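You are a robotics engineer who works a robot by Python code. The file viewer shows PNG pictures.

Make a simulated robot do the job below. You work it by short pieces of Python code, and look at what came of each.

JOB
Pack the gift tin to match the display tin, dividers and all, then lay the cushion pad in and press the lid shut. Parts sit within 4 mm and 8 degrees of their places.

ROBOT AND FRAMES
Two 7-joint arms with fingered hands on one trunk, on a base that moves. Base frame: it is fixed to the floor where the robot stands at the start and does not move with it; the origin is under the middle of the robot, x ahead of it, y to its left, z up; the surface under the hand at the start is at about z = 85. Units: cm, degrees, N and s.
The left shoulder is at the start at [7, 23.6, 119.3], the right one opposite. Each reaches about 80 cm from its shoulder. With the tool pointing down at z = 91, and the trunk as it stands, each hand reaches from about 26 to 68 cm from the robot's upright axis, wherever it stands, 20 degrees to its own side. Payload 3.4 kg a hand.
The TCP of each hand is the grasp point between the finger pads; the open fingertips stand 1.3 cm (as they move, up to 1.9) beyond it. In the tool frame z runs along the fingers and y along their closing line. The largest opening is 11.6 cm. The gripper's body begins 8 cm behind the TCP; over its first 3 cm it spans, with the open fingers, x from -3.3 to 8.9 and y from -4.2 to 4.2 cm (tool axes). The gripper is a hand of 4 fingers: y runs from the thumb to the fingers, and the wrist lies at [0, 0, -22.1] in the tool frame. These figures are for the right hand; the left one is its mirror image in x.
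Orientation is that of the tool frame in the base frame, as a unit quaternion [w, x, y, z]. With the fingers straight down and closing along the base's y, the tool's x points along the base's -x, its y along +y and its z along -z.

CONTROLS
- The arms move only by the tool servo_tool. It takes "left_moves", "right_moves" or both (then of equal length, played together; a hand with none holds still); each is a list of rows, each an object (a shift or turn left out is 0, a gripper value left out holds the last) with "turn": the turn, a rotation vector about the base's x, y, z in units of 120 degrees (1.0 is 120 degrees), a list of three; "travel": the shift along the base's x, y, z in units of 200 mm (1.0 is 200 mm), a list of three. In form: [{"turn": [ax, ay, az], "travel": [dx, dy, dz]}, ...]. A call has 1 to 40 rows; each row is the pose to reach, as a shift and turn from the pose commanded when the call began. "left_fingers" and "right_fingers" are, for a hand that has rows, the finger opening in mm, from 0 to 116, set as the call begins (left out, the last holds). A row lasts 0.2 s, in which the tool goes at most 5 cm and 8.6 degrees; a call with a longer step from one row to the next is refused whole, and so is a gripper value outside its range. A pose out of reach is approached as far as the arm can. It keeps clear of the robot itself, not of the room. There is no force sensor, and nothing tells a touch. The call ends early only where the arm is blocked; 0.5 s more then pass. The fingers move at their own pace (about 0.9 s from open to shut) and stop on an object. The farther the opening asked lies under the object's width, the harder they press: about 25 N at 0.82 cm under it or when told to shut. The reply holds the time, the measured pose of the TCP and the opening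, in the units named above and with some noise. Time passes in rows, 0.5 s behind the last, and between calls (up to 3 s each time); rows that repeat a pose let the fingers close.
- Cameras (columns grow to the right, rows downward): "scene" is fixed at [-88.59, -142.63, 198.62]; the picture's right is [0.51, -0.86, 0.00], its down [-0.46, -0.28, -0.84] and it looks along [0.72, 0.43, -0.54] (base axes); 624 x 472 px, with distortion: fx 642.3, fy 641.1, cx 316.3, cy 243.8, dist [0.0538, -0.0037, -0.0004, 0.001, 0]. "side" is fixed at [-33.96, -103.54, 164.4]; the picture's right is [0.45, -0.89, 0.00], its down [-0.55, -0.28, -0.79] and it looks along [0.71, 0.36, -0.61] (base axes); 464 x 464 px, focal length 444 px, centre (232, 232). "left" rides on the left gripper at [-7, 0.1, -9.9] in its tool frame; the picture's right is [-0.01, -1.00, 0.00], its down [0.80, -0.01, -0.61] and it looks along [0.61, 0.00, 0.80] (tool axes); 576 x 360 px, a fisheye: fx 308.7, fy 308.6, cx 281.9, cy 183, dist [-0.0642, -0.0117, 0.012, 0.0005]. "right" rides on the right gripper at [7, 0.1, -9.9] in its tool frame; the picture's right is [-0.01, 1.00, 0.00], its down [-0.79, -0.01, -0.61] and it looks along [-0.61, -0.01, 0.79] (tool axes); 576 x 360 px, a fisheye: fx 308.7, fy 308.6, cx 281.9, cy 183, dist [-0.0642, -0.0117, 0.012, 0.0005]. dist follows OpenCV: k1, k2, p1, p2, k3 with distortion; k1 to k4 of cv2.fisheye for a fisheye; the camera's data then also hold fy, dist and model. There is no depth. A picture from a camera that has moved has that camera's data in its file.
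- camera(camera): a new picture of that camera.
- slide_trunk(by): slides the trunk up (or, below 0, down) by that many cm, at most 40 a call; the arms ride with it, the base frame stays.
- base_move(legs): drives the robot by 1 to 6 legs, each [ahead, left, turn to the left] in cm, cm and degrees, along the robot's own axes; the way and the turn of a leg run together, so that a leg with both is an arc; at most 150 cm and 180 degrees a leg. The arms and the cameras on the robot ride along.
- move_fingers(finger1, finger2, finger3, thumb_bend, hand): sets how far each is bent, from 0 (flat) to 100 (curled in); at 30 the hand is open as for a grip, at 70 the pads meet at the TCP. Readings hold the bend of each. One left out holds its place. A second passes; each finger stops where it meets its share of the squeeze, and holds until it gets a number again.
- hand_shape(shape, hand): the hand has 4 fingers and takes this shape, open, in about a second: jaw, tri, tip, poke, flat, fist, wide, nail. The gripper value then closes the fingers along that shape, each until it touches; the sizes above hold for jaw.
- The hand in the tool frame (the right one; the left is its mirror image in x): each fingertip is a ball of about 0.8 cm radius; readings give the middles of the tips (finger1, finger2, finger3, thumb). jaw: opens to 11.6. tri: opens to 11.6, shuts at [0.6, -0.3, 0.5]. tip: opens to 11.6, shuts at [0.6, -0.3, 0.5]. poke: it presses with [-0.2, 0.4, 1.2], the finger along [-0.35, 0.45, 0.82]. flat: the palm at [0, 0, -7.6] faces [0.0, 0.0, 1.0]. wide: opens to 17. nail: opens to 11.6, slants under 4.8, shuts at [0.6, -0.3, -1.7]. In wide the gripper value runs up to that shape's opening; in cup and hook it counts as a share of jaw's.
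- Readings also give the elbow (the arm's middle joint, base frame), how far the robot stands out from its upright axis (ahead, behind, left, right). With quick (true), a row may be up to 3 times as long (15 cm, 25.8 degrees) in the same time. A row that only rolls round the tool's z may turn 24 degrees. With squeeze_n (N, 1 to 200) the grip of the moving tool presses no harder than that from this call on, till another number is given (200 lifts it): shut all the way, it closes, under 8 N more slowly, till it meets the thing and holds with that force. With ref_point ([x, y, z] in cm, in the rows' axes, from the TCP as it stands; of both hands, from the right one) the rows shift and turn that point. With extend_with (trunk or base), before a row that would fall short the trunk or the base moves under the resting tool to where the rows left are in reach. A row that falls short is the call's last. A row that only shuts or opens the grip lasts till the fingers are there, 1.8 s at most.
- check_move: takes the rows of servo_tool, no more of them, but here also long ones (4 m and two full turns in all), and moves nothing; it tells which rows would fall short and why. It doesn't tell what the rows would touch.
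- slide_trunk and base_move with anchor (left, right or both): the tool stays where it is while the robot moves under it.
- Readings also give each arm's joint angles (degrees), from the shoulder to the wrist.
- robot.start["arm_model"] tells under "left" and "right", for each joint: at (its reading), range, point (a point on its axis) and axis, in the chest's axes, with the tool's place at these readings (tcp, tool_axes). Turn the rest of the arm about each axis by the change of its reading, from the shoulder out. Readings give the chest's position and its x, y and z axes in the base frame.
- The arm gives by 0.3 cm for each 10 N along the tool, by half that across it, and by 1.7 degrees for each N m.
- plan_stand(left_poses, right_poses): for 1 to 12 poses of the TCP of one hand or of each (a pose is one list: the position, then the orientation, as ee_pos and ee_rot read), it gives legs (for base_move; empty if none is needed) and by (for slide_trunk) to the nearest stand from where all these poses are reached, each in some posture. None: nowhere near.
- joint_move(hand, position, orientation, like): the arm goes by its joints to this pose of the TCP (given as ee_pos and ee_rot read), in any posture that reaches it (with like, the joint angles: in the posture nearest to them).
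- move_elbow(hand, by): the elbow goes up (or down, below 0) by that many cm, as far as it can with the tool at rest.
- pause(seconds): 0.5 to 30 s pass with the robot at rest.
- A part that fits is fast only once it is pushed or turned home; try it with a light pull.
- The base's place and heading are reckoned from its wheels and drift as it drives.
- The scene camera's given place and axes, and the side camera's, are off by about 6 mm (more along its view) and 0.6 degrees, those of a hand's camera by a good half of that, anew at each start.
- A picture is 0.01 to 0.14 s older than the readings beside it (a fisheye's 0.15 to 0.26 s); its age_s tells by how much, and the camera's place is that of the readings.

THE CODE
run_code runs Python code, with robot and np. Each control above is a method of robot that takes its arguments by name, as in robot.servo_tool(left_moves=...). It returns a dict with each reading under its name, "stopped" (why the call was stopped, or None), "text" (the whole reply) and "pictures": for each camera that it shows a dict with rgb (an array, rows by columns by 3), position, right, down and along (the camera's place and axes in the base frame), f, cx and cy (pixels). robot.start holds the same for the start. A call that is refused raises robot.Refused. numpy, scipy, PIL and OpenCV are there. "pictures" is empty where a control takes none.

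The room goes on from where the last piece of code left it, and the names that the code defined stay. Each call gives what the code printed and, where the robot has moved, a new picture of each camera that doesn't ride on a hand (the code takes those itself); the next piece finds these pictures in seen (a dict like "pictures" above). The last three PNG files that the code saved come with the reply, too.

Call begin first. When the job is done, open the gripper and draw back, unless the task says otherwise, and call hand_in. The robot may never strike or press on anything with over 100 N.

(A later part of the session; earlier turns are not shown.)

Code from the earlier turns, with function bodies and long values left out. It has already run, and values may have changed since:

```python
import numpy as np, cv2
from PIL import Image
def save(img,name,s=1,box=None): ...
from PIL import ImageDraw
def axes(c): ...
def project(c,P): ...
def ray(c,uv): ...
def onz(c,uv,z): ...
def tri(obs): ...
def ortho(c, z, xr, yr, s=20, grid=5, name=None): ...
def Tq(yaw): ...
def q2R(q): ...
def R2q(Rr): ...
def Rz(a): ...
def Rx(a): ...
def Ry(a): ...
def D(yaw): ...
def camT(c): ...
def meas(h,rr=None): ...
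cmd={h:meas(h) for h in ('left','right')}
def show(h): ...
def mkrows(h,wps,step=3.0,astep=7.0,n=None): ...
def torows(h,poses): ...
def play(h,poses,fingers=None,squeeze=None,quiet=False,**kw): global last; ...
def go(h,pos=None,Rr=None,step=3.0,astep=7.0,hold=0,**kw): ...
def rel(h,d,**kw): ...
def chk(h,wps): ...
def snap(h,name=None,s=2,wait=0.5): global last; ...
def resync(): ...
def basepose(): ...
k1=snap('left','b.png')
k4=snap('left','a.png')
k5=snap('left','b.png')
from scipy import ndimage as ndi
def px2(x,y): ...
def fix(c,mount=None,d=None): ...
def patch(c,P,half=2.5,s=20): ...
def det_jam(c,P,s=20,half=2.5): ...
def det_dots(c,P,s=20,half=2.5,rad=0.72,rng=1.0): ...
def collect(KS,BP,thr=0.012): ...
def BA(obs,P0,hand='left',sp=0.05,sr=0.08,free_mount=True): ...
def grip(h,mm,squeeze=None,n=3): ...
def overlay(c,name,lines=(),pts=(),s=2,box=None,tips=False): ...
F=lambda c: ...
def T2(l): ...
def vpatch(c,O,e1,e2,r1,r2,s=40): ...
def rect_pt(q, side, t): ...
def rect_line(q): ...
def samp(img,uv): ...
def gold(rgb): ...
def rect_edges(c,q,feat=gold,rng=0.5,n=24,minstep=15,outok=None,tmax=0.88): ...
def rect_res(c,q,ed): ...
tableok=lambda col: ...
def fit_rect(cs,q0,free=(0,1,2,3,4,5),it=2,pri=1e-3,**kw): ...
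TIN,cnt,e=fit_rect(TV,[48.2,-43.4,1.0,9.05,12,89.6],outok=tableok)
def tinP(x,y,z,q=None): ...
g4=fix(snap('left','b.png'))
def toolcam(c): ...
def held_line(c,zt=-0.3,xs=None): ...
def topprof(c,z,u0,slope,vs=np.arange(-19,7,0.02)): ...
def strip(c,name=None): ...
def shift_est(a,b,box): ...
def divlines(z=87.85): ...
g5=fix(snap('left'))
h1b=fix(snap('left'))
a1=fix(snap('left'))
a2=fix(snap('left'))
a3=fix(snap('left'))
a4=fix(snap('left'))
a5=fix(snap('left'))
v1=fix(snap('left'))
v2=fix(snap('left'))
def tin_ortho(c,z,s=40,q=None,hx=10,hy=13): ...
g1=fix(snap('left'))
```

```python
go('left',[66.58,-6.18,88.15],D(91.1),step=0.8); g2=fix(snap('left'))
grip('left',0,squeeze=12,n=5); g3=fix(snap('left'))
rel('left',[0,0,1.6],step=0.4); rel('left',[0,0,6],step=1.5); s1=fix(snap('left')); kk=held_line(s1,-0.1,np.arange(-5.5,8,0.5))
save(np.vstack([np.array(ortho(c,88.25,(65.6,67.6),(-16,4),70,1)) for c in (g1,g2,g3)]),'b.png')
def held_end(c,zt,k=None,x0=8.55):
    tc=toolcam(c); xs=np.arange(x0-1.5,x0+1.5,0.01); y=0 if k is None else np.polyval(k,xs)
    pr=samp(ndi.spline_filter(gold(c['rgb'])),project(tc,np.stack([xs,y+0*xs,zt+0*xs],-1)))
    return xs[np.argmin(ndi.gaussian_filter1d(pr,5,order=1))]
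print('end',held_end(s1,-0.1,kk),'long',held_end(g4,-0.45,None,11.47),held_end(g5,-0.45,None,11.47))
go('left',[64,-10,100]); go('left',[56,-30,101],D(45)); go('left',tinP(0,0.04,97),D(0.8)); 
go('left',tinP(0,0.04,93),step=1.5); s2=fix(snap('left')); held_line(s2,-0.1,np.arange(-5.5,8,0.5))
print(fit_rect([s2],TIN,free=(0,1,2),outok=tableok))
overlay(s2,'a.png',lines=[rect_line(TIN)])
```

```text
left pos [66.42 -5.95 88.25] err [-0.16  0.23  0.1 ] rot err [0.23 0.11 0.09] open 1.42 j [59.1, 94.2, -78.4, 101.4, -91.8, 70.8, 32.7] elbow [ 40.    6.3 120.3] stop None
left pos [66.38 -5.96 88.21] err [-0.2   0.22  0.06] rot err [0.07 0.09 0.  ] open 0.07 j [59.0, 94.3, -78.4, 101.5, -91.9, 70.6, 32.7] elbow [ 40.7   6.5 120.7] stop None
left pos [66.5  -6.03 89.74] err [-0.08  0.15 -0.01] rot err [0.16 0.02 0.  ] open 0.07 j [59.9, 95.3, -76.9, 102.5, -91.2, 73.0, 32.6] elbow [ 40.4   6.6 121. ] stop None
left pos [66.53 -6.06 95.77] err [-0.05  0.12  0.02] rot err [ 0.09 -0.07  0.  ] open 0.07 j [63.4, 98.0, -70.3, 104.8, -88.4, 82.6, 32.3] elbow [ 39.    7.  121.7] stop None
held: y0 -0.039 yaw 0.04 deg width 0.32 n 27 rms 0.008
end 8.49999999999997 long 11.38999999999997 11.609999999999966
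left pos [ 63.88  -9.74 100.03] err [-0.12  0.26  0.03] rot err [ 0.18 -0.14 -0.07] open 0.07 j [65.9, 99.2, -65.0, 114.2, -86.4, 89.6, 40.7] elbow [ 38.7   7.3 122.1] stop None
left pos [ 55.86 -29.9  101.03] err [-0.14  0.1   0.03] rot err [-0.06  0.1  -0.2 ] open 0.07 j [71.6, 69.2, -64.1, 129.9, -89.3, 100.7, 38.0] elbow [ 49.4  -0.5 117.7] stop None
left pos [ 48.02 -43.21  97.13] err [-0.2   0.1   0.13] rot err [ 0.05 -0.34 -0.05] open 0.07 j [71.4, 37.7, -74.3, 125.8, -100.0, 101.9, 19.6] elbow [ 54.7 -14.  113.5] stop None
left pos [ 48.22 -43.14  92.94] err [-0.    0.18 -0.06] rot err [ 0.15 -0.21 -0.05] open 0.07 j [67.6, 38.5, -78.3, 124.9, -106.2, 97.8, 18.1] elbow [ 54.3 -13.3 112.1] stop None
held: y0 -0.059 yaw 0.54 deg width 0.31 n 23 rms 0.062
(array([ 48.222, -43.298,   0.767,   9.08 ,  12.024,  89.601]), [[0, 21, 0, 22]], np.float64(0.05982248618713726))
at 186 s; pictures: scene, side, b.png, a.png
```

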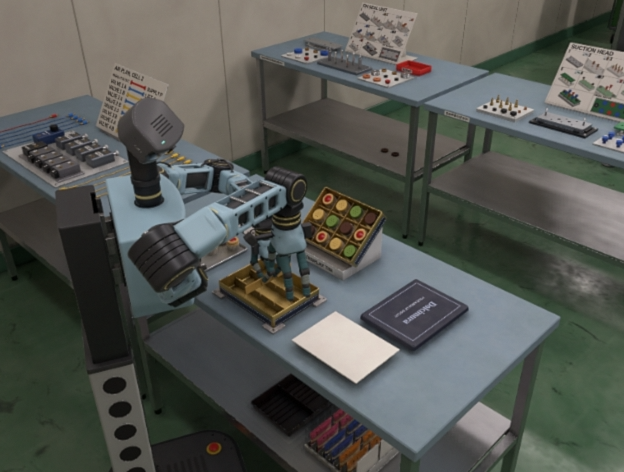

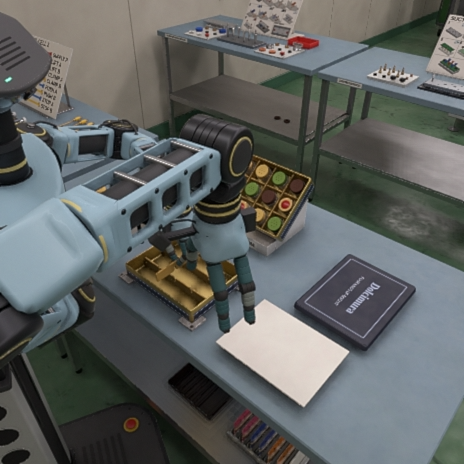

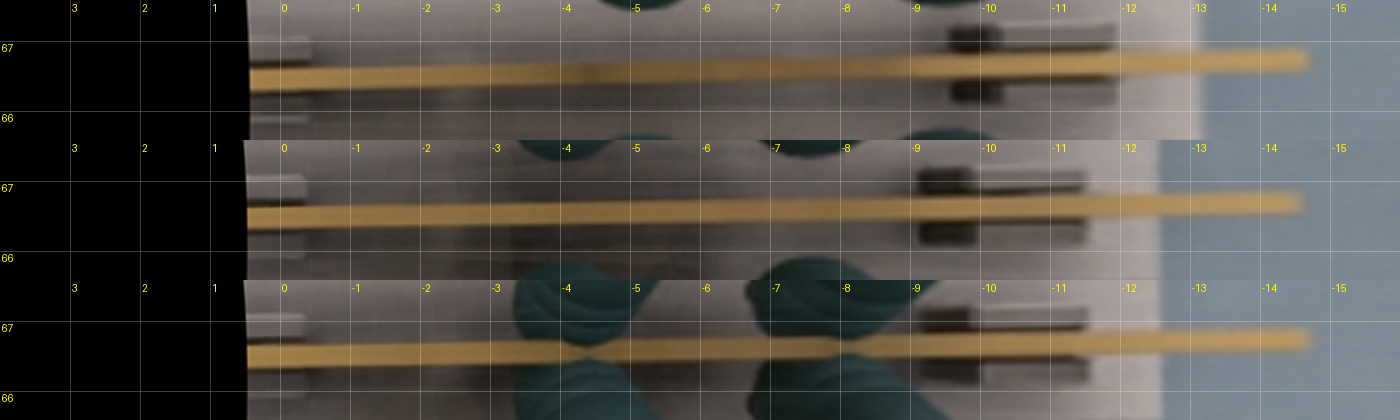

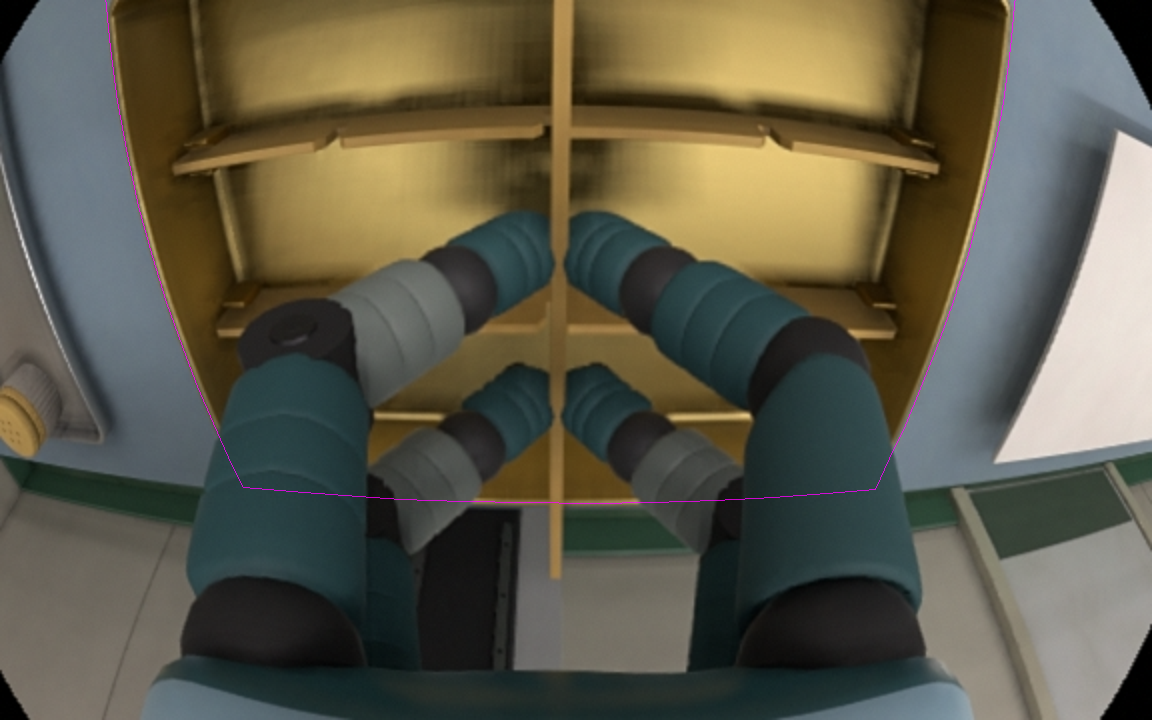

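```python
def held_line2(c,zt=-0.1,xs=None,w=0.31,verbose=True):
    # two colour edges a divider's width apart, summed along the whole line
    tc=toolcam(c); xs=np.r_[np.arange(-6.4,-2.9,0.2),np.arange(-0.9,0.7,0.2),np.arange(3,8.2,0.3)] if xs is None else xs
    ys=np.arange(-0.8,0.8,0.01); X,Y=np.meshgrid(xs,ys,indexing='ij'); uv=project(tc,np.stack([X,Y,0*X+zt],-1))
    G=np.sqrt(sum(ndi.gaussian_filter1d(samp(ndi.spline_filter(c['rgb'][...,i].astype(float)),uv),2,axis=1,order=1)**2 for i in range(3)))
    G=G/(G.max(1,keepdims=True)+0.5); best=(-1,)
    I=np.arange(len(xs))
    for sl in np.radians(np.arange(-2.5,2.5,0.04)):
        y0=np.arange(-0.3,0.3,0.005)[:,None]; yc=y0+sl*xs[None]
        sc=sum(ndi.map_coordinates(G,[np.broadcast_to(I,yc.shape),(yc+d+0.8)*100],order=1) for d in (-w/2,w/2)).mean(1); i=np.argmax(sc)
        if sc[i]>best[0]: best=(sc[i],sl,y0[i,0])
    if verbose: print('held2: y0 %.3f yaw %.2f score %.2f'%(best[2],np.degrees(best[1]),best[0]))
    return np.array(best[1:])
for c in (s1,s2): k2_=held_line2(c)
def to_tin(P): return Rz(-TIN[2]).apply(np.array(P)-[TIN[0],TIN[1],0])
p,Rr=s2['cmd']
print('divider in tin frame',[to_tin(p+Rr.apply([x,np.polyval(k2_,x),0]))[:2] for x in (-2.95,2.95)])
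im=tin_ortho(s2,87.9,100,hx=4.5,hy=7); save(im,'a.png')
```

```text
held2: y0 -0.045 yaw -0.02 score 1.54
held2: y0 -0.070 yaw 0.62 score 1.59
divider in tin frame [array([ 2.95 , -0.069]), array([-2.95 ,  0.009])]
at 186 s; pictures: a.png
```

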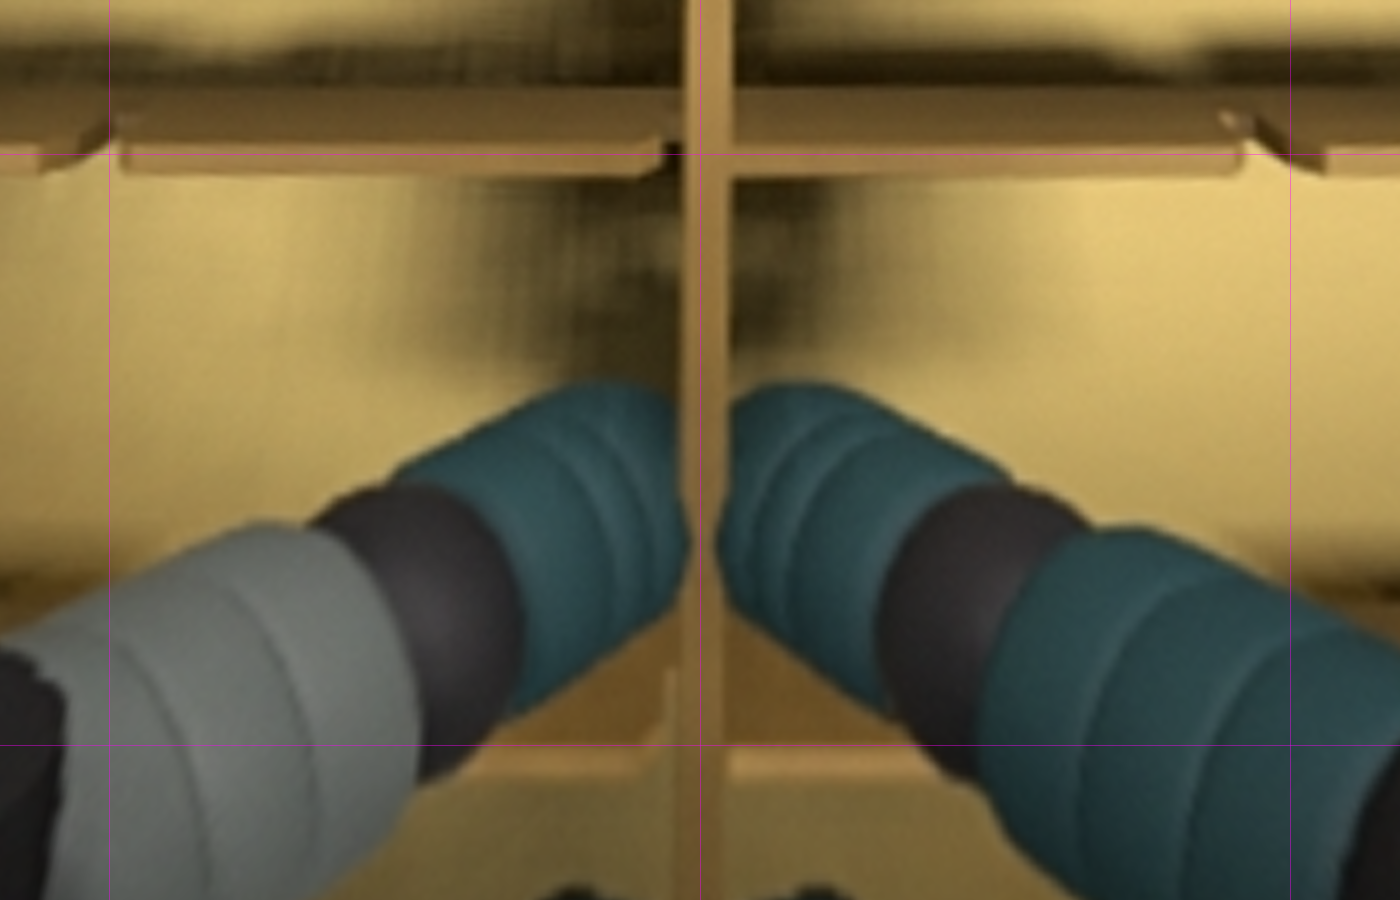

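```python
go('left',tinP(0,0.2,93),D(1.5))
go('left',tinP(0,0.2,91.6),step=0.3); s3=fix(snap('left')); k3_=held_line2(s3)
go('left',tinP(0,0.2,90.7),step=0.3); s4=fix(snap('left')); k3_=held_line2(s4)
print([held_end(c,-0.1,k3_) for c in (s1,s2,s3,s4)])
p,Rr=s4['cmd']; print('divider in tin frame',[to_tin(p+Rr.apply([x,np.polyval(k3_,x),0]))[:2] for x in (-2.95,2.95)])
save(tin_ortho(s4,88.0,100,hx=4.5,hy=7),'a.png'); overlay(s4,'b.png',lines=[rect_line(TIN)])
```

```text
left pos [ 47.95 -43.1   93.05] err [-0.27  0.06  0.05] rot err [ 0.03 -0.23 -0.28] open 0.0 j [67.5, 38.8, -78.2, 125.3, -106.1, 97.8, 18.6] elbow [ 54.1 -13.2 112. ] stop None
left pos [ 48.06 -43.03  91.49] err [-0.16  0.13 -0.11] rot err [ 0.15 -0.21 -0.28] open 0.0 j [66.2, 39.0, -79.6, 124.7, -108.2, 96.4, 18.1] elbow [ 54.  -12.9 111.4] stop None
held2: y0 -0.075 yaw 0.66 score 1.59
left pos [ 48.1  -43.02  90.79] err [-0.12  0.14  0.09] rot err [ 0.15 -0.21 -0.28] open 0.0 j [65.4, 39.0, -80.5, 124.2, -109.6, 95.3, 17.7] elbow [ 53.8 -13.1 111.1] stop None
held2: y0 -0.080 yaw 0.66 score 1.70
[np.float64(8.48999999999997), np.float64(8.439999999999971), np.float64(8.439999999999971), np.float64(8.45999999999997)]
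divider in tin frame [array([2.951, 0.115]), array([-2.949,  0.125])]
at 190 s; pictures: scene, side, a.png, b.png
```

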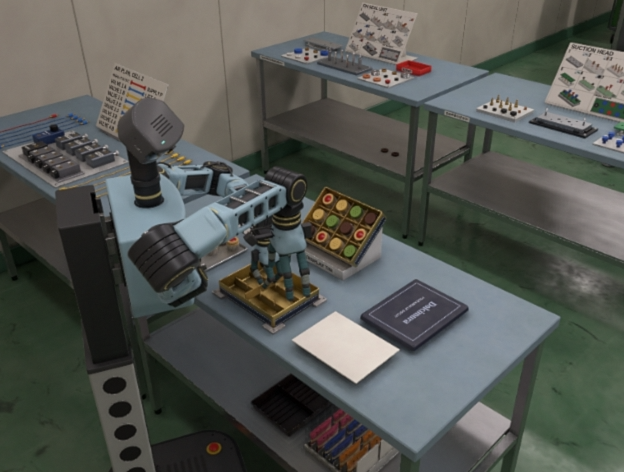

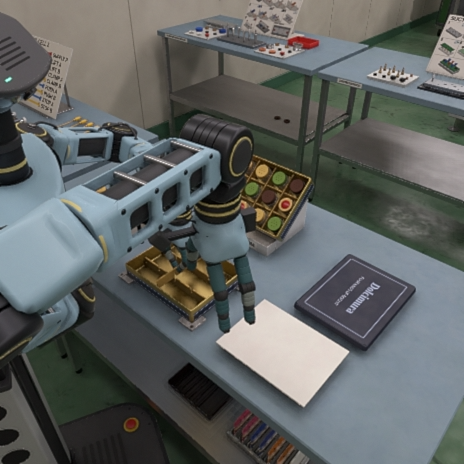

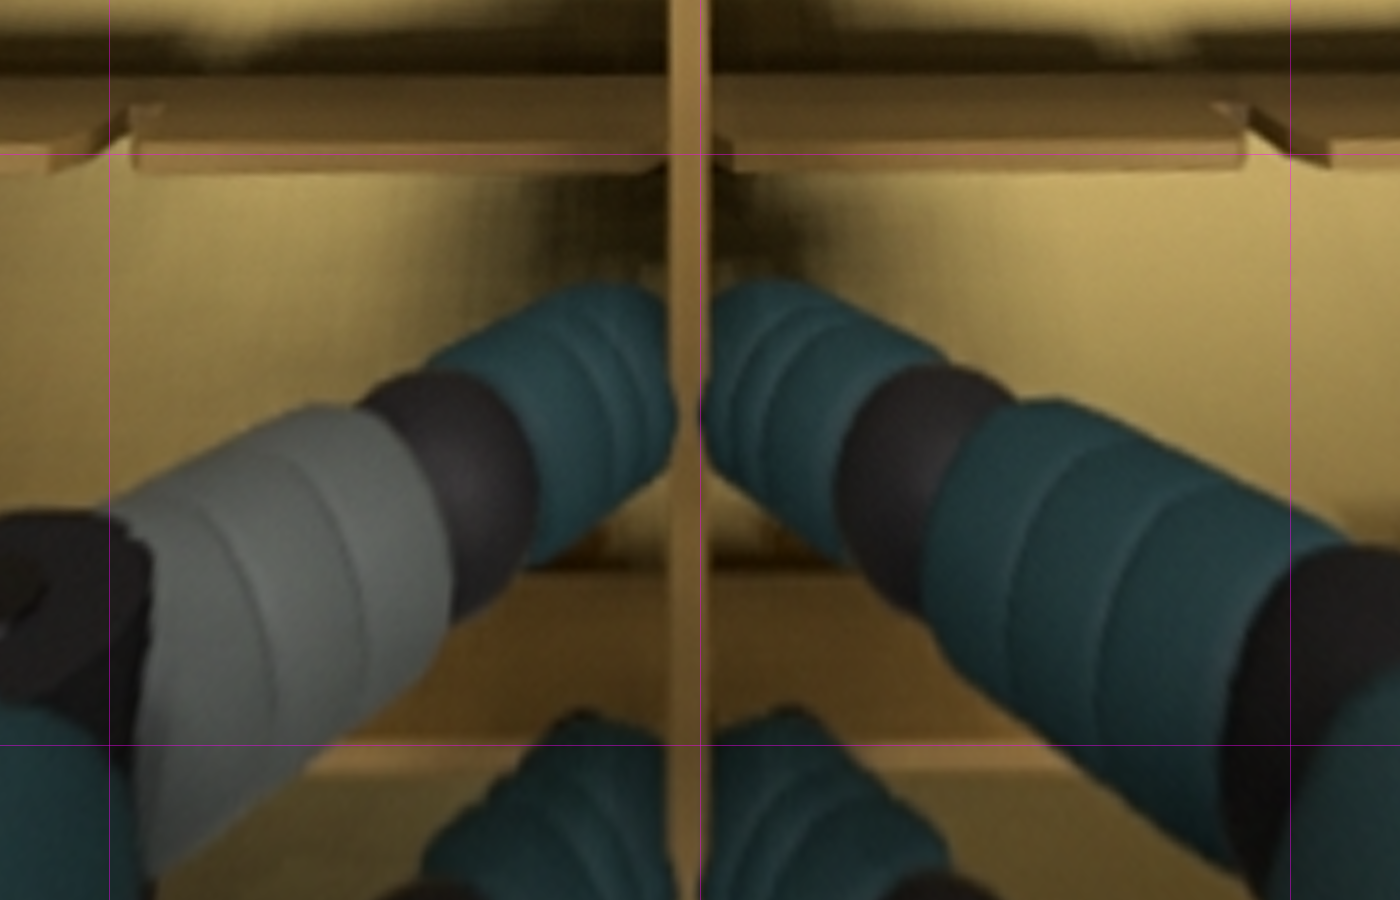

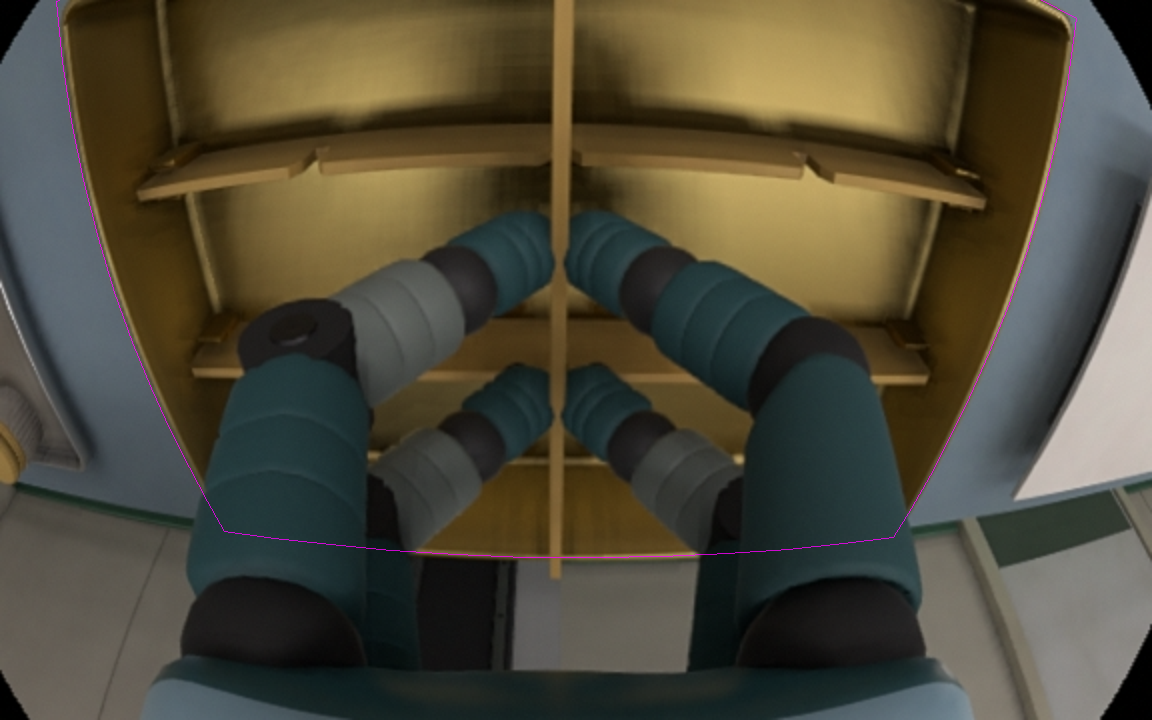

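```python
for z in (89.6,88.6,87.9,87.55):
    go('left',tinP(0,0.2,z),step=0.2); c=fix(snap('left')); k3_=held_line2(c); e=held_end(c,-0.1,k3_); dz=meas('left')[0][2]-z
    print(z,'end',round(e,2),'dz',round(dz,2))
    if abs(e-8.45)>0.35 or dz>0.33: break
s5=c; overlay(s5,'a.png',lines=[rect_line(TIN)])
```

```text
left pos [ 48.16 -42.96  89.57] err [-0.06  0.2  -0.03] rot err [ 0.15 -0.21 -0.28] open 0.17 j [64.4, 39.1, -81.5, 123.7, -111.1, 94.3, 17.4] elbow [ 53.6 -13.  110.9] stop None
held2: y0 -0.060 yaw 0.50 score 1.70
89.6 end 8.93 dz -0.04
at 192 s; pictures: scene, side, a.png
```

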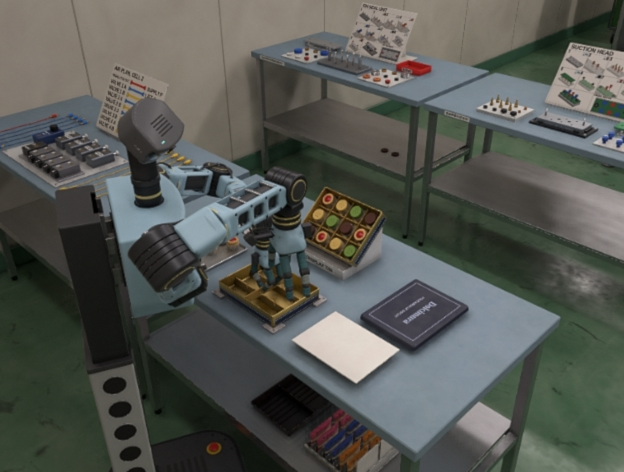

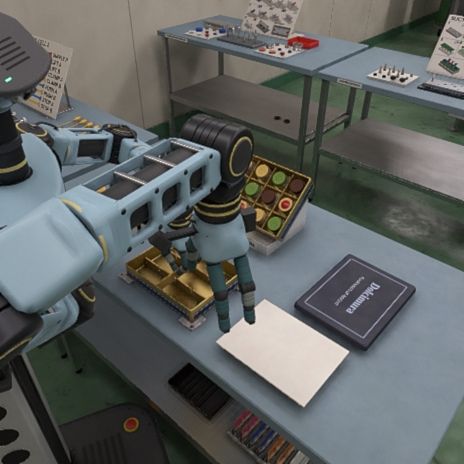

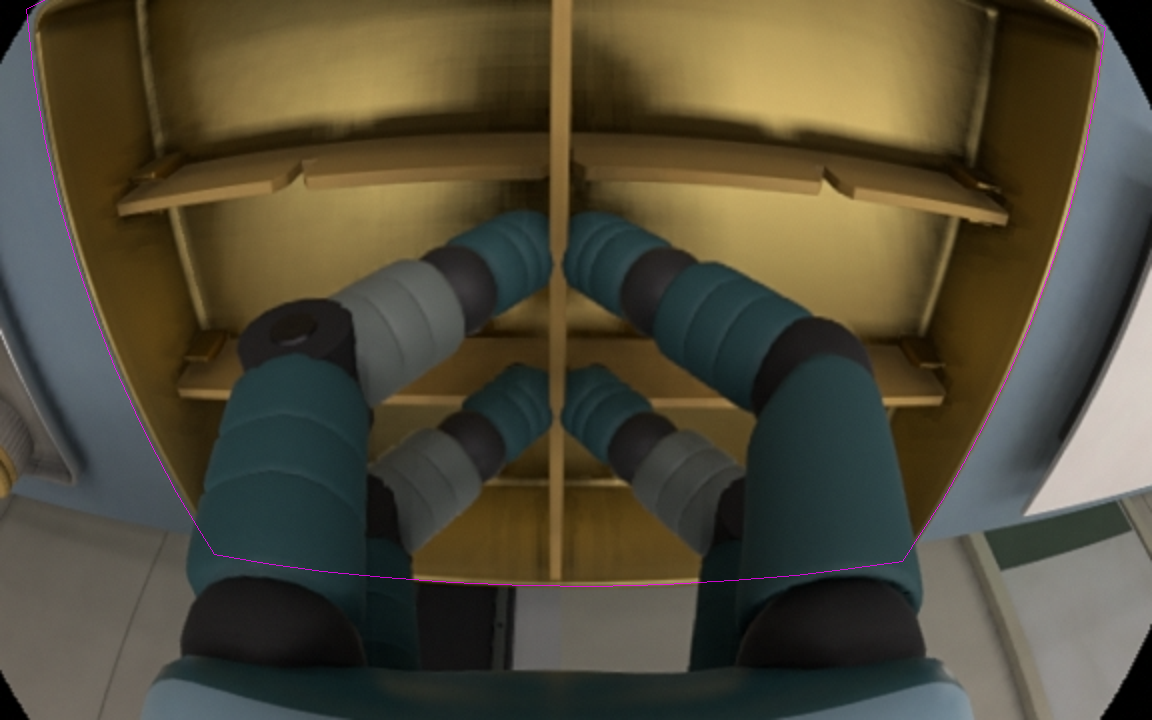

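```python
ims=[strip(s5)]
for z in (88.8,88.0,87.55):
    go('left',tinP(0,0.12,z),step=0.2); c=fix(snap('left')); k3_=held_line2(c); e=held_end(c,-0.1,k3_); dz=meas('left')[0][2]-z
    print(z,'end',round(e,2),'dz',round(dz,2)); ims.append(strip(c))
    if dz>0.33: break
s6=c; overlay(s6,'a.png',lines=[rect_line(TIN)]); save(np.hstack(ims),'b.png')
```

```text
left pos [ 48.15 -43.17  88.83] err [-0.07  0.07  0.03] rot err [ 0.15 -0.21 -0.28] open 0.17 j [63.7, 38.8, -82.3, 122.9, -112.2, 93.4, 17.1] elbow [ 53.5 -13.  110.2] stop None
held2: y0 -0.060 yaw 0.50 score 1.69
88.8 end 8.52 dz 0.01
left pos [ 48.21 -43.23  88.09] err [-0.01  0.    0.09] rot err [ 0.15 -0.21 -0.28] open 0.08 j [63.0, 38.7, -83.0, 122.1, -113.3, 92.5, 16.7] elbow [ 53.5 -13.1 109.8] stop None
held2: y0 -0.080 yaw 0.66 score 1.69
88.0 end 7.72 dz 0.06
left pos [ 48.12 -43.2   87.78] err [-0.1   0.04  0.23] rot err [ 0.03 -0.23 -0.28] open 0.09 j [62.9, 38.6, -83.1, 122.0, -113.6, 92.3, 16.7] elbow [ 53.7 -12.9 109.9] stop None
held2: y0 -0.085 yaw 0.62 score 1.70
87.55 end 7.48 dz 0.22
at 197 s; pictures: scene, side, a.png, b.png
```

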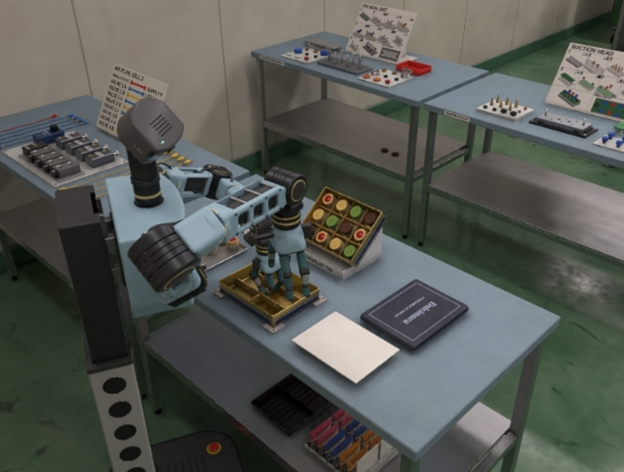

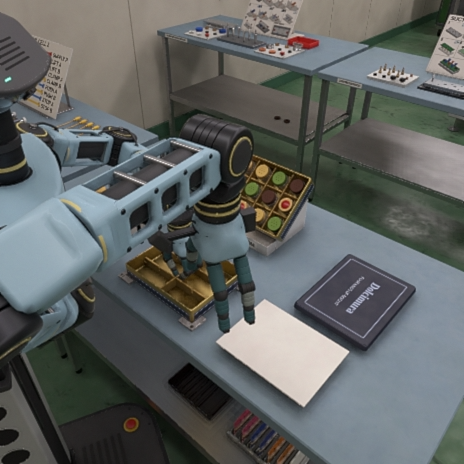

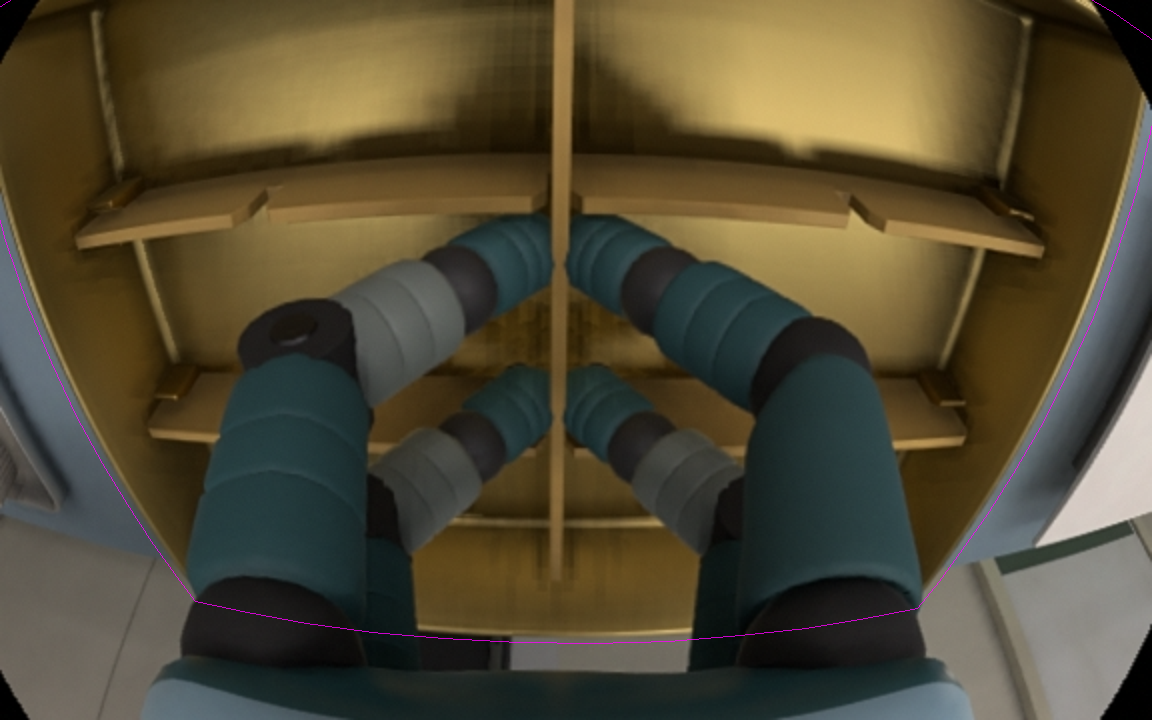

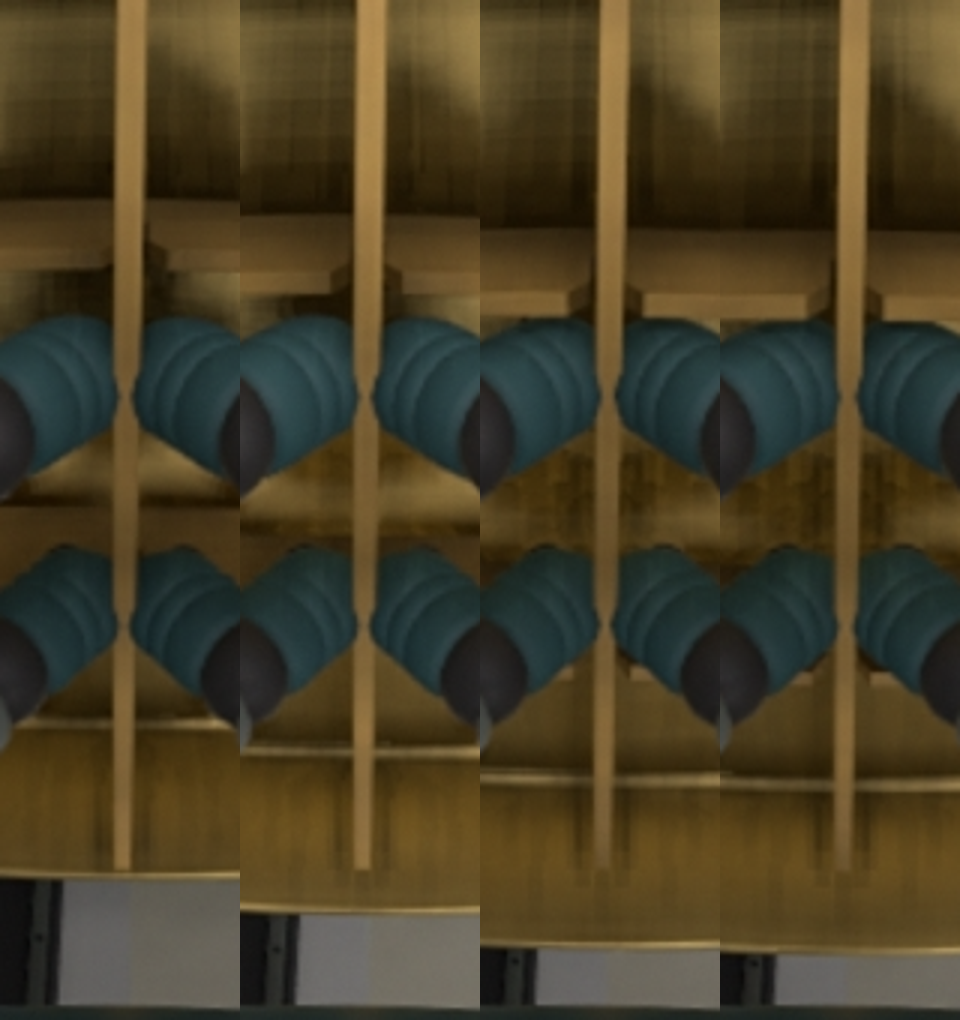

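```python
def release_div():
    p=cmd['left'][0].copy(); p[2]=87.8; go('left',p,step=0.3,quiet=True)
    grip('left',15,n=4); rel('left',[0,0,2],step=0.5,quiet=True); rel('left',[0,0,8],step=2,quiet=True)
def fetch_short(u,v):
    go('left',[57,-30,101],D(45),quiet=True); go('left',[u-3,v-3,100],D(91.1),quiet=True); go('left',[u,v,97],quiet=True); go('left',[u,v,90.5],step=1.5); c=fix(snap('left'))
    k=held_line2(c,2.25,xs=np.arange(-6,9,0.3)); e=held_end(c,2.25,k); print('pre-grasp end',e)
    assert abs(k[1])<0.25 and abs(e-8.55)<0.35
    p=cmd['left'][0]+cmd['left'][1].apply([np.clip((e-8.5)*0.6,-0.12,0.12),k[1],0]); p[2]=88.15
    go('left',p,step=0.8); grip('left',0,squeeze=12,n=5)
    rel('left',[0,0,1.6],step=0.4,quiet=True); rel('left',[0,0,6],step=1.5,quiet=True); c=fix(snap('left')); k=held_line2(c); print('end',held_end(c,-0.1,k))
    return c
def over_slot(y):
    go('left',[cmd['left'][0][0]-2,-10,100],quiet=True); go('left',[56,-30,101],D(45),quiet=True); go('left',tinP(0,y,97),D(0.94),quiet=True)
    go('left',tinP(0,y,93),step=1.5); c=fix(snap('left')); k=held_line2(c)
    go('left',tinP(0,y+0.1-k[1],93),D(0.9+np.degrees(k[0])),quiet=True)
    go('left',tinP(0,y+0.1-k[1],92.4),step=0.3); c=fix(snap('left')); k=held_line2(c); print('end',held_end(c,-0.1,k))
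    p,Rr=c['cmd']; print('divider in tin frame',[to_tin(p+Rr.apply([x,np.polyval(k,x),0]))[:2] for x in (-2.95,2.95)])
    return c
release_div(); w0=fix(snap('left','c.png'))
c=fetch_short(73.62,-6.03)
c=over_slot(-5.9)
save(tin_ortho(c,88.0,100,hx=4.5,hy=9)[:,600:],'a.png'); overlay(c,'b.png',lines=[rect_line(TIN)])
```

```text
left pos [ 48.1  -43.21  87.74] err [-0.12  0.03 -0.06] rot err [ 0.15 -0.21 -0.28] open 1.58 j [62.8, 38.6, -83.2, 122.0, -113.6, 92.3, 16.8] elbow [ 53.7 -12.9 109.9] stop None
left pos [73.5  -5.83 90.5 ] err [-0.12  0.2   0.  ] rot err [-0.02  0.16 -0.23] open 1.58 j [56.0, 81.4, -65.5, 82.1, -93.6, 80.4, 24.7] elbow [ 44.9   3.4 118.1] stop None
held2: y0 0.045 yaw 0.10 score 1.46
pre-grasp end 8.429999999999971
left pos [73.51 -5.85 88.23] err [-0.06  0.14  0.08] rot err [-0.02  0.16 -0.23] open 1.58 j [53.8, 80.3, -66.6, 80.7, -93.8, 77.0, 24.4] elbow [ 45.2   3.5 117.4] stop None
left pos [73.51 -5.84 88.23] err [-0.07  0.14  0.08] rot err [-0.09  0.07 -0.23] open 0.03 j [53.8, 80.3, -66.6, 80.8, -93.8, 76.9, 24.5] elbow [ 45.2   3.5 117.4] stop None
held2: y0 -0.015 yaw 0.46 score 1.64
end 8.689999999999966
left pos [ 48.13 -49.02  93.08] err [-0.19  0.23  0.08] rot err [-0.13  0.1   0.17] open 0.03 j [70.1, 26.7, -80.5, 113.1, -106.4, 96.9, 19.0] elbow [ 54.9 -19.4 112.3] stop None
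held2: y0 -0.040 yaw 0.46 score 1.51
left pos [ 48.22 -48.9   92.39] err [-0.1   0.22 -0.01] rot err [-0.13  0.1  -0.25] open 0.03 j [69.5, 27.0, -81.0, 113.1, -107.2, 96.2, 18.7] elbow [ 54.7 -18.8 112. ] stop None
held2: y0 -0.040 yaw 0.46 score 1.54
end 8.679999999999966
divider in tin frame [array([ 2.95 , -5.802]), array([-2.95 , -5.798])]
at 226 s; pictures: scene, side, c.png, a.png, b.png
```

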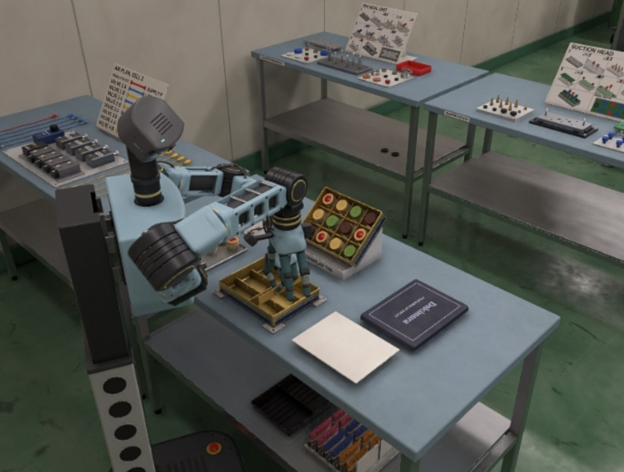

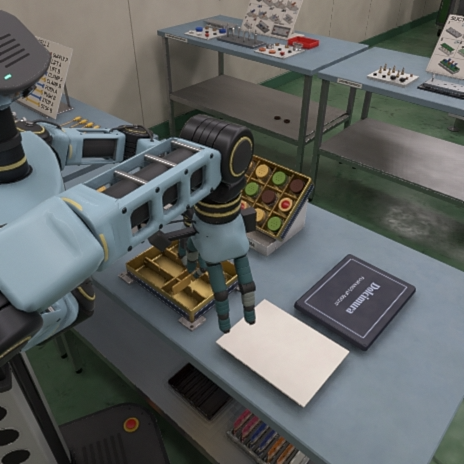

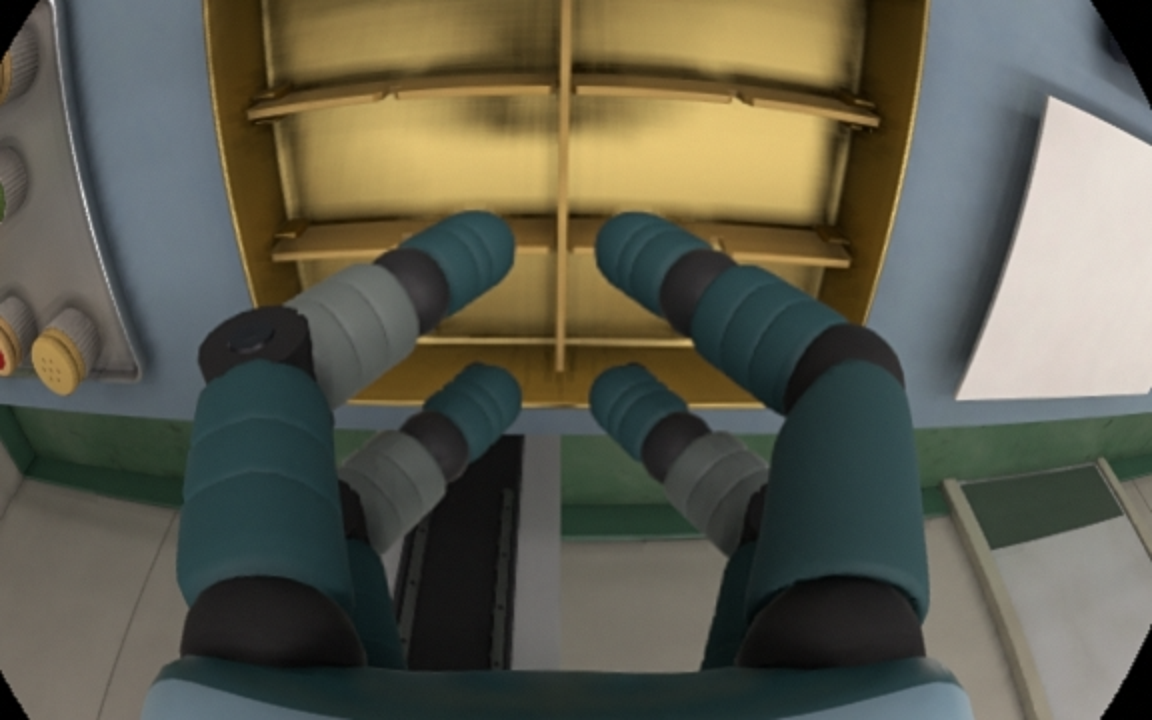

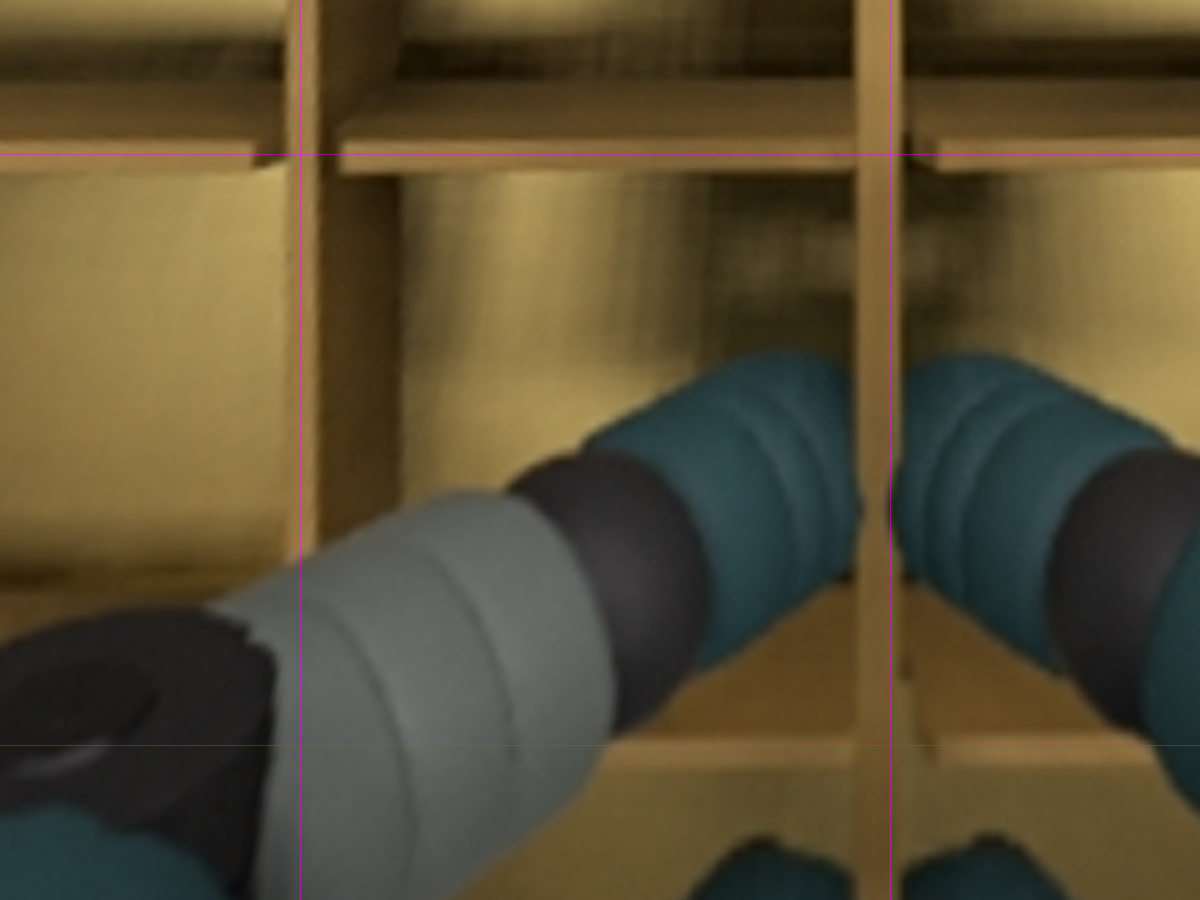

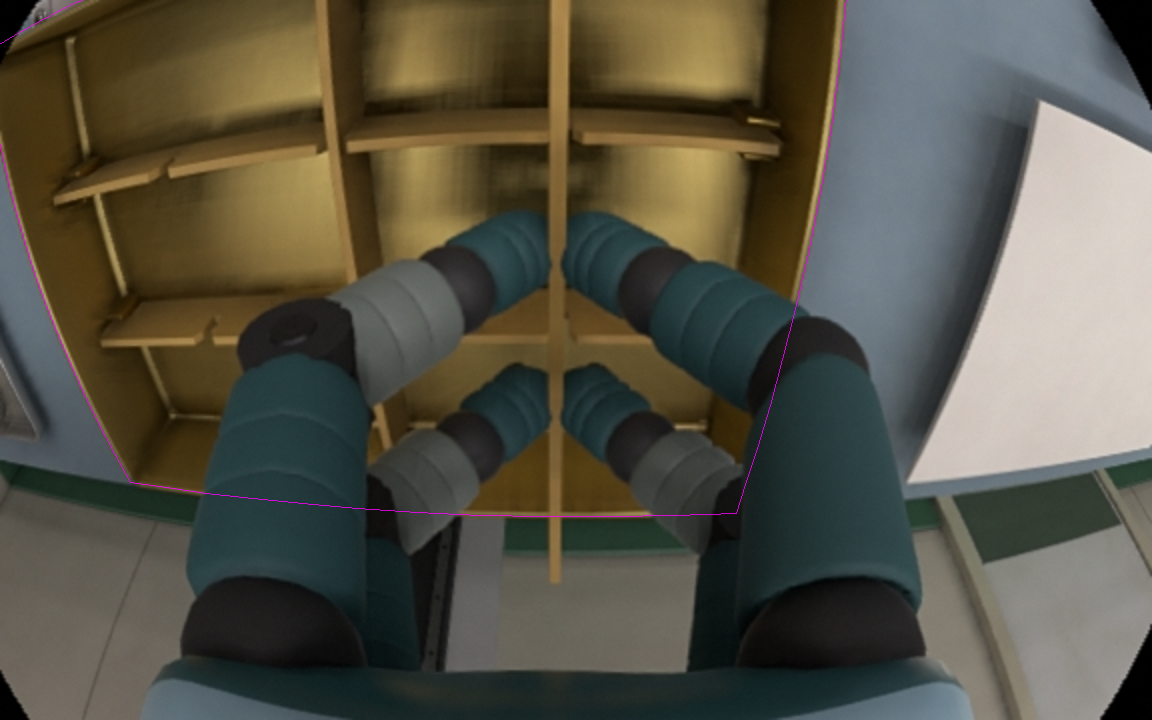

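```python
def lower_div(dx,dy,zs=(91.5,90.6,89.6,88.6,87.95,87.55)):
    p0=cmd['left'][0]+Rz(TIN[2]).apply([dx,dy,0]); go('left',p0,quiet=True); ims=[]; ref=None
    for z in zs:
        p=p0.copy(); p[2]=z; go('left',p,step=0.25,quiet=True); c=fix(snap('left')); k=held_line2(c,verbose=False); dz=meas('left')[0][2]-z
        print(z,'y0 %.2f yaw %.2f'%(k[1],np.degrees(k[0])),'dz',round(dz,2),'tips',np.round(c['tips'][:,2],2)); ims.append(strip(c))
        if dz>0.33: break
    save(np.hstack(ims),'b.png'); overlay(c,'a.png'); return c
c=lower_div(0.08,-0.13)
```

```text
91.5 y0 -0.04 yaw 0.66 dz -0.06 tips [0.36 0.42 0.38 0.36]
90.6 y0 -0.04 yaw 0.70 dz 0.1 tips [0.36 0.42 0.38 0.36]
89.6 y0 -0.03 yaw 0.74 dz 0.07 tips [0.36 0.42 0.38 0.36]
88.6 y0 -0.04 yaw 0.66 dz -0.06 tips [0.36 0.42 0.38 0.36]
87.95 y0 -0.04 yaw 0.66 dz 0.05 tips [0.36 0.42 0.38 0.36]
87.55 y0 -0.04 yaw 0.66 dz 0.27 tips [0.36 0.42 0.38 0.36]
at 236 s; pictures: scene, side, b.png, a.png
```

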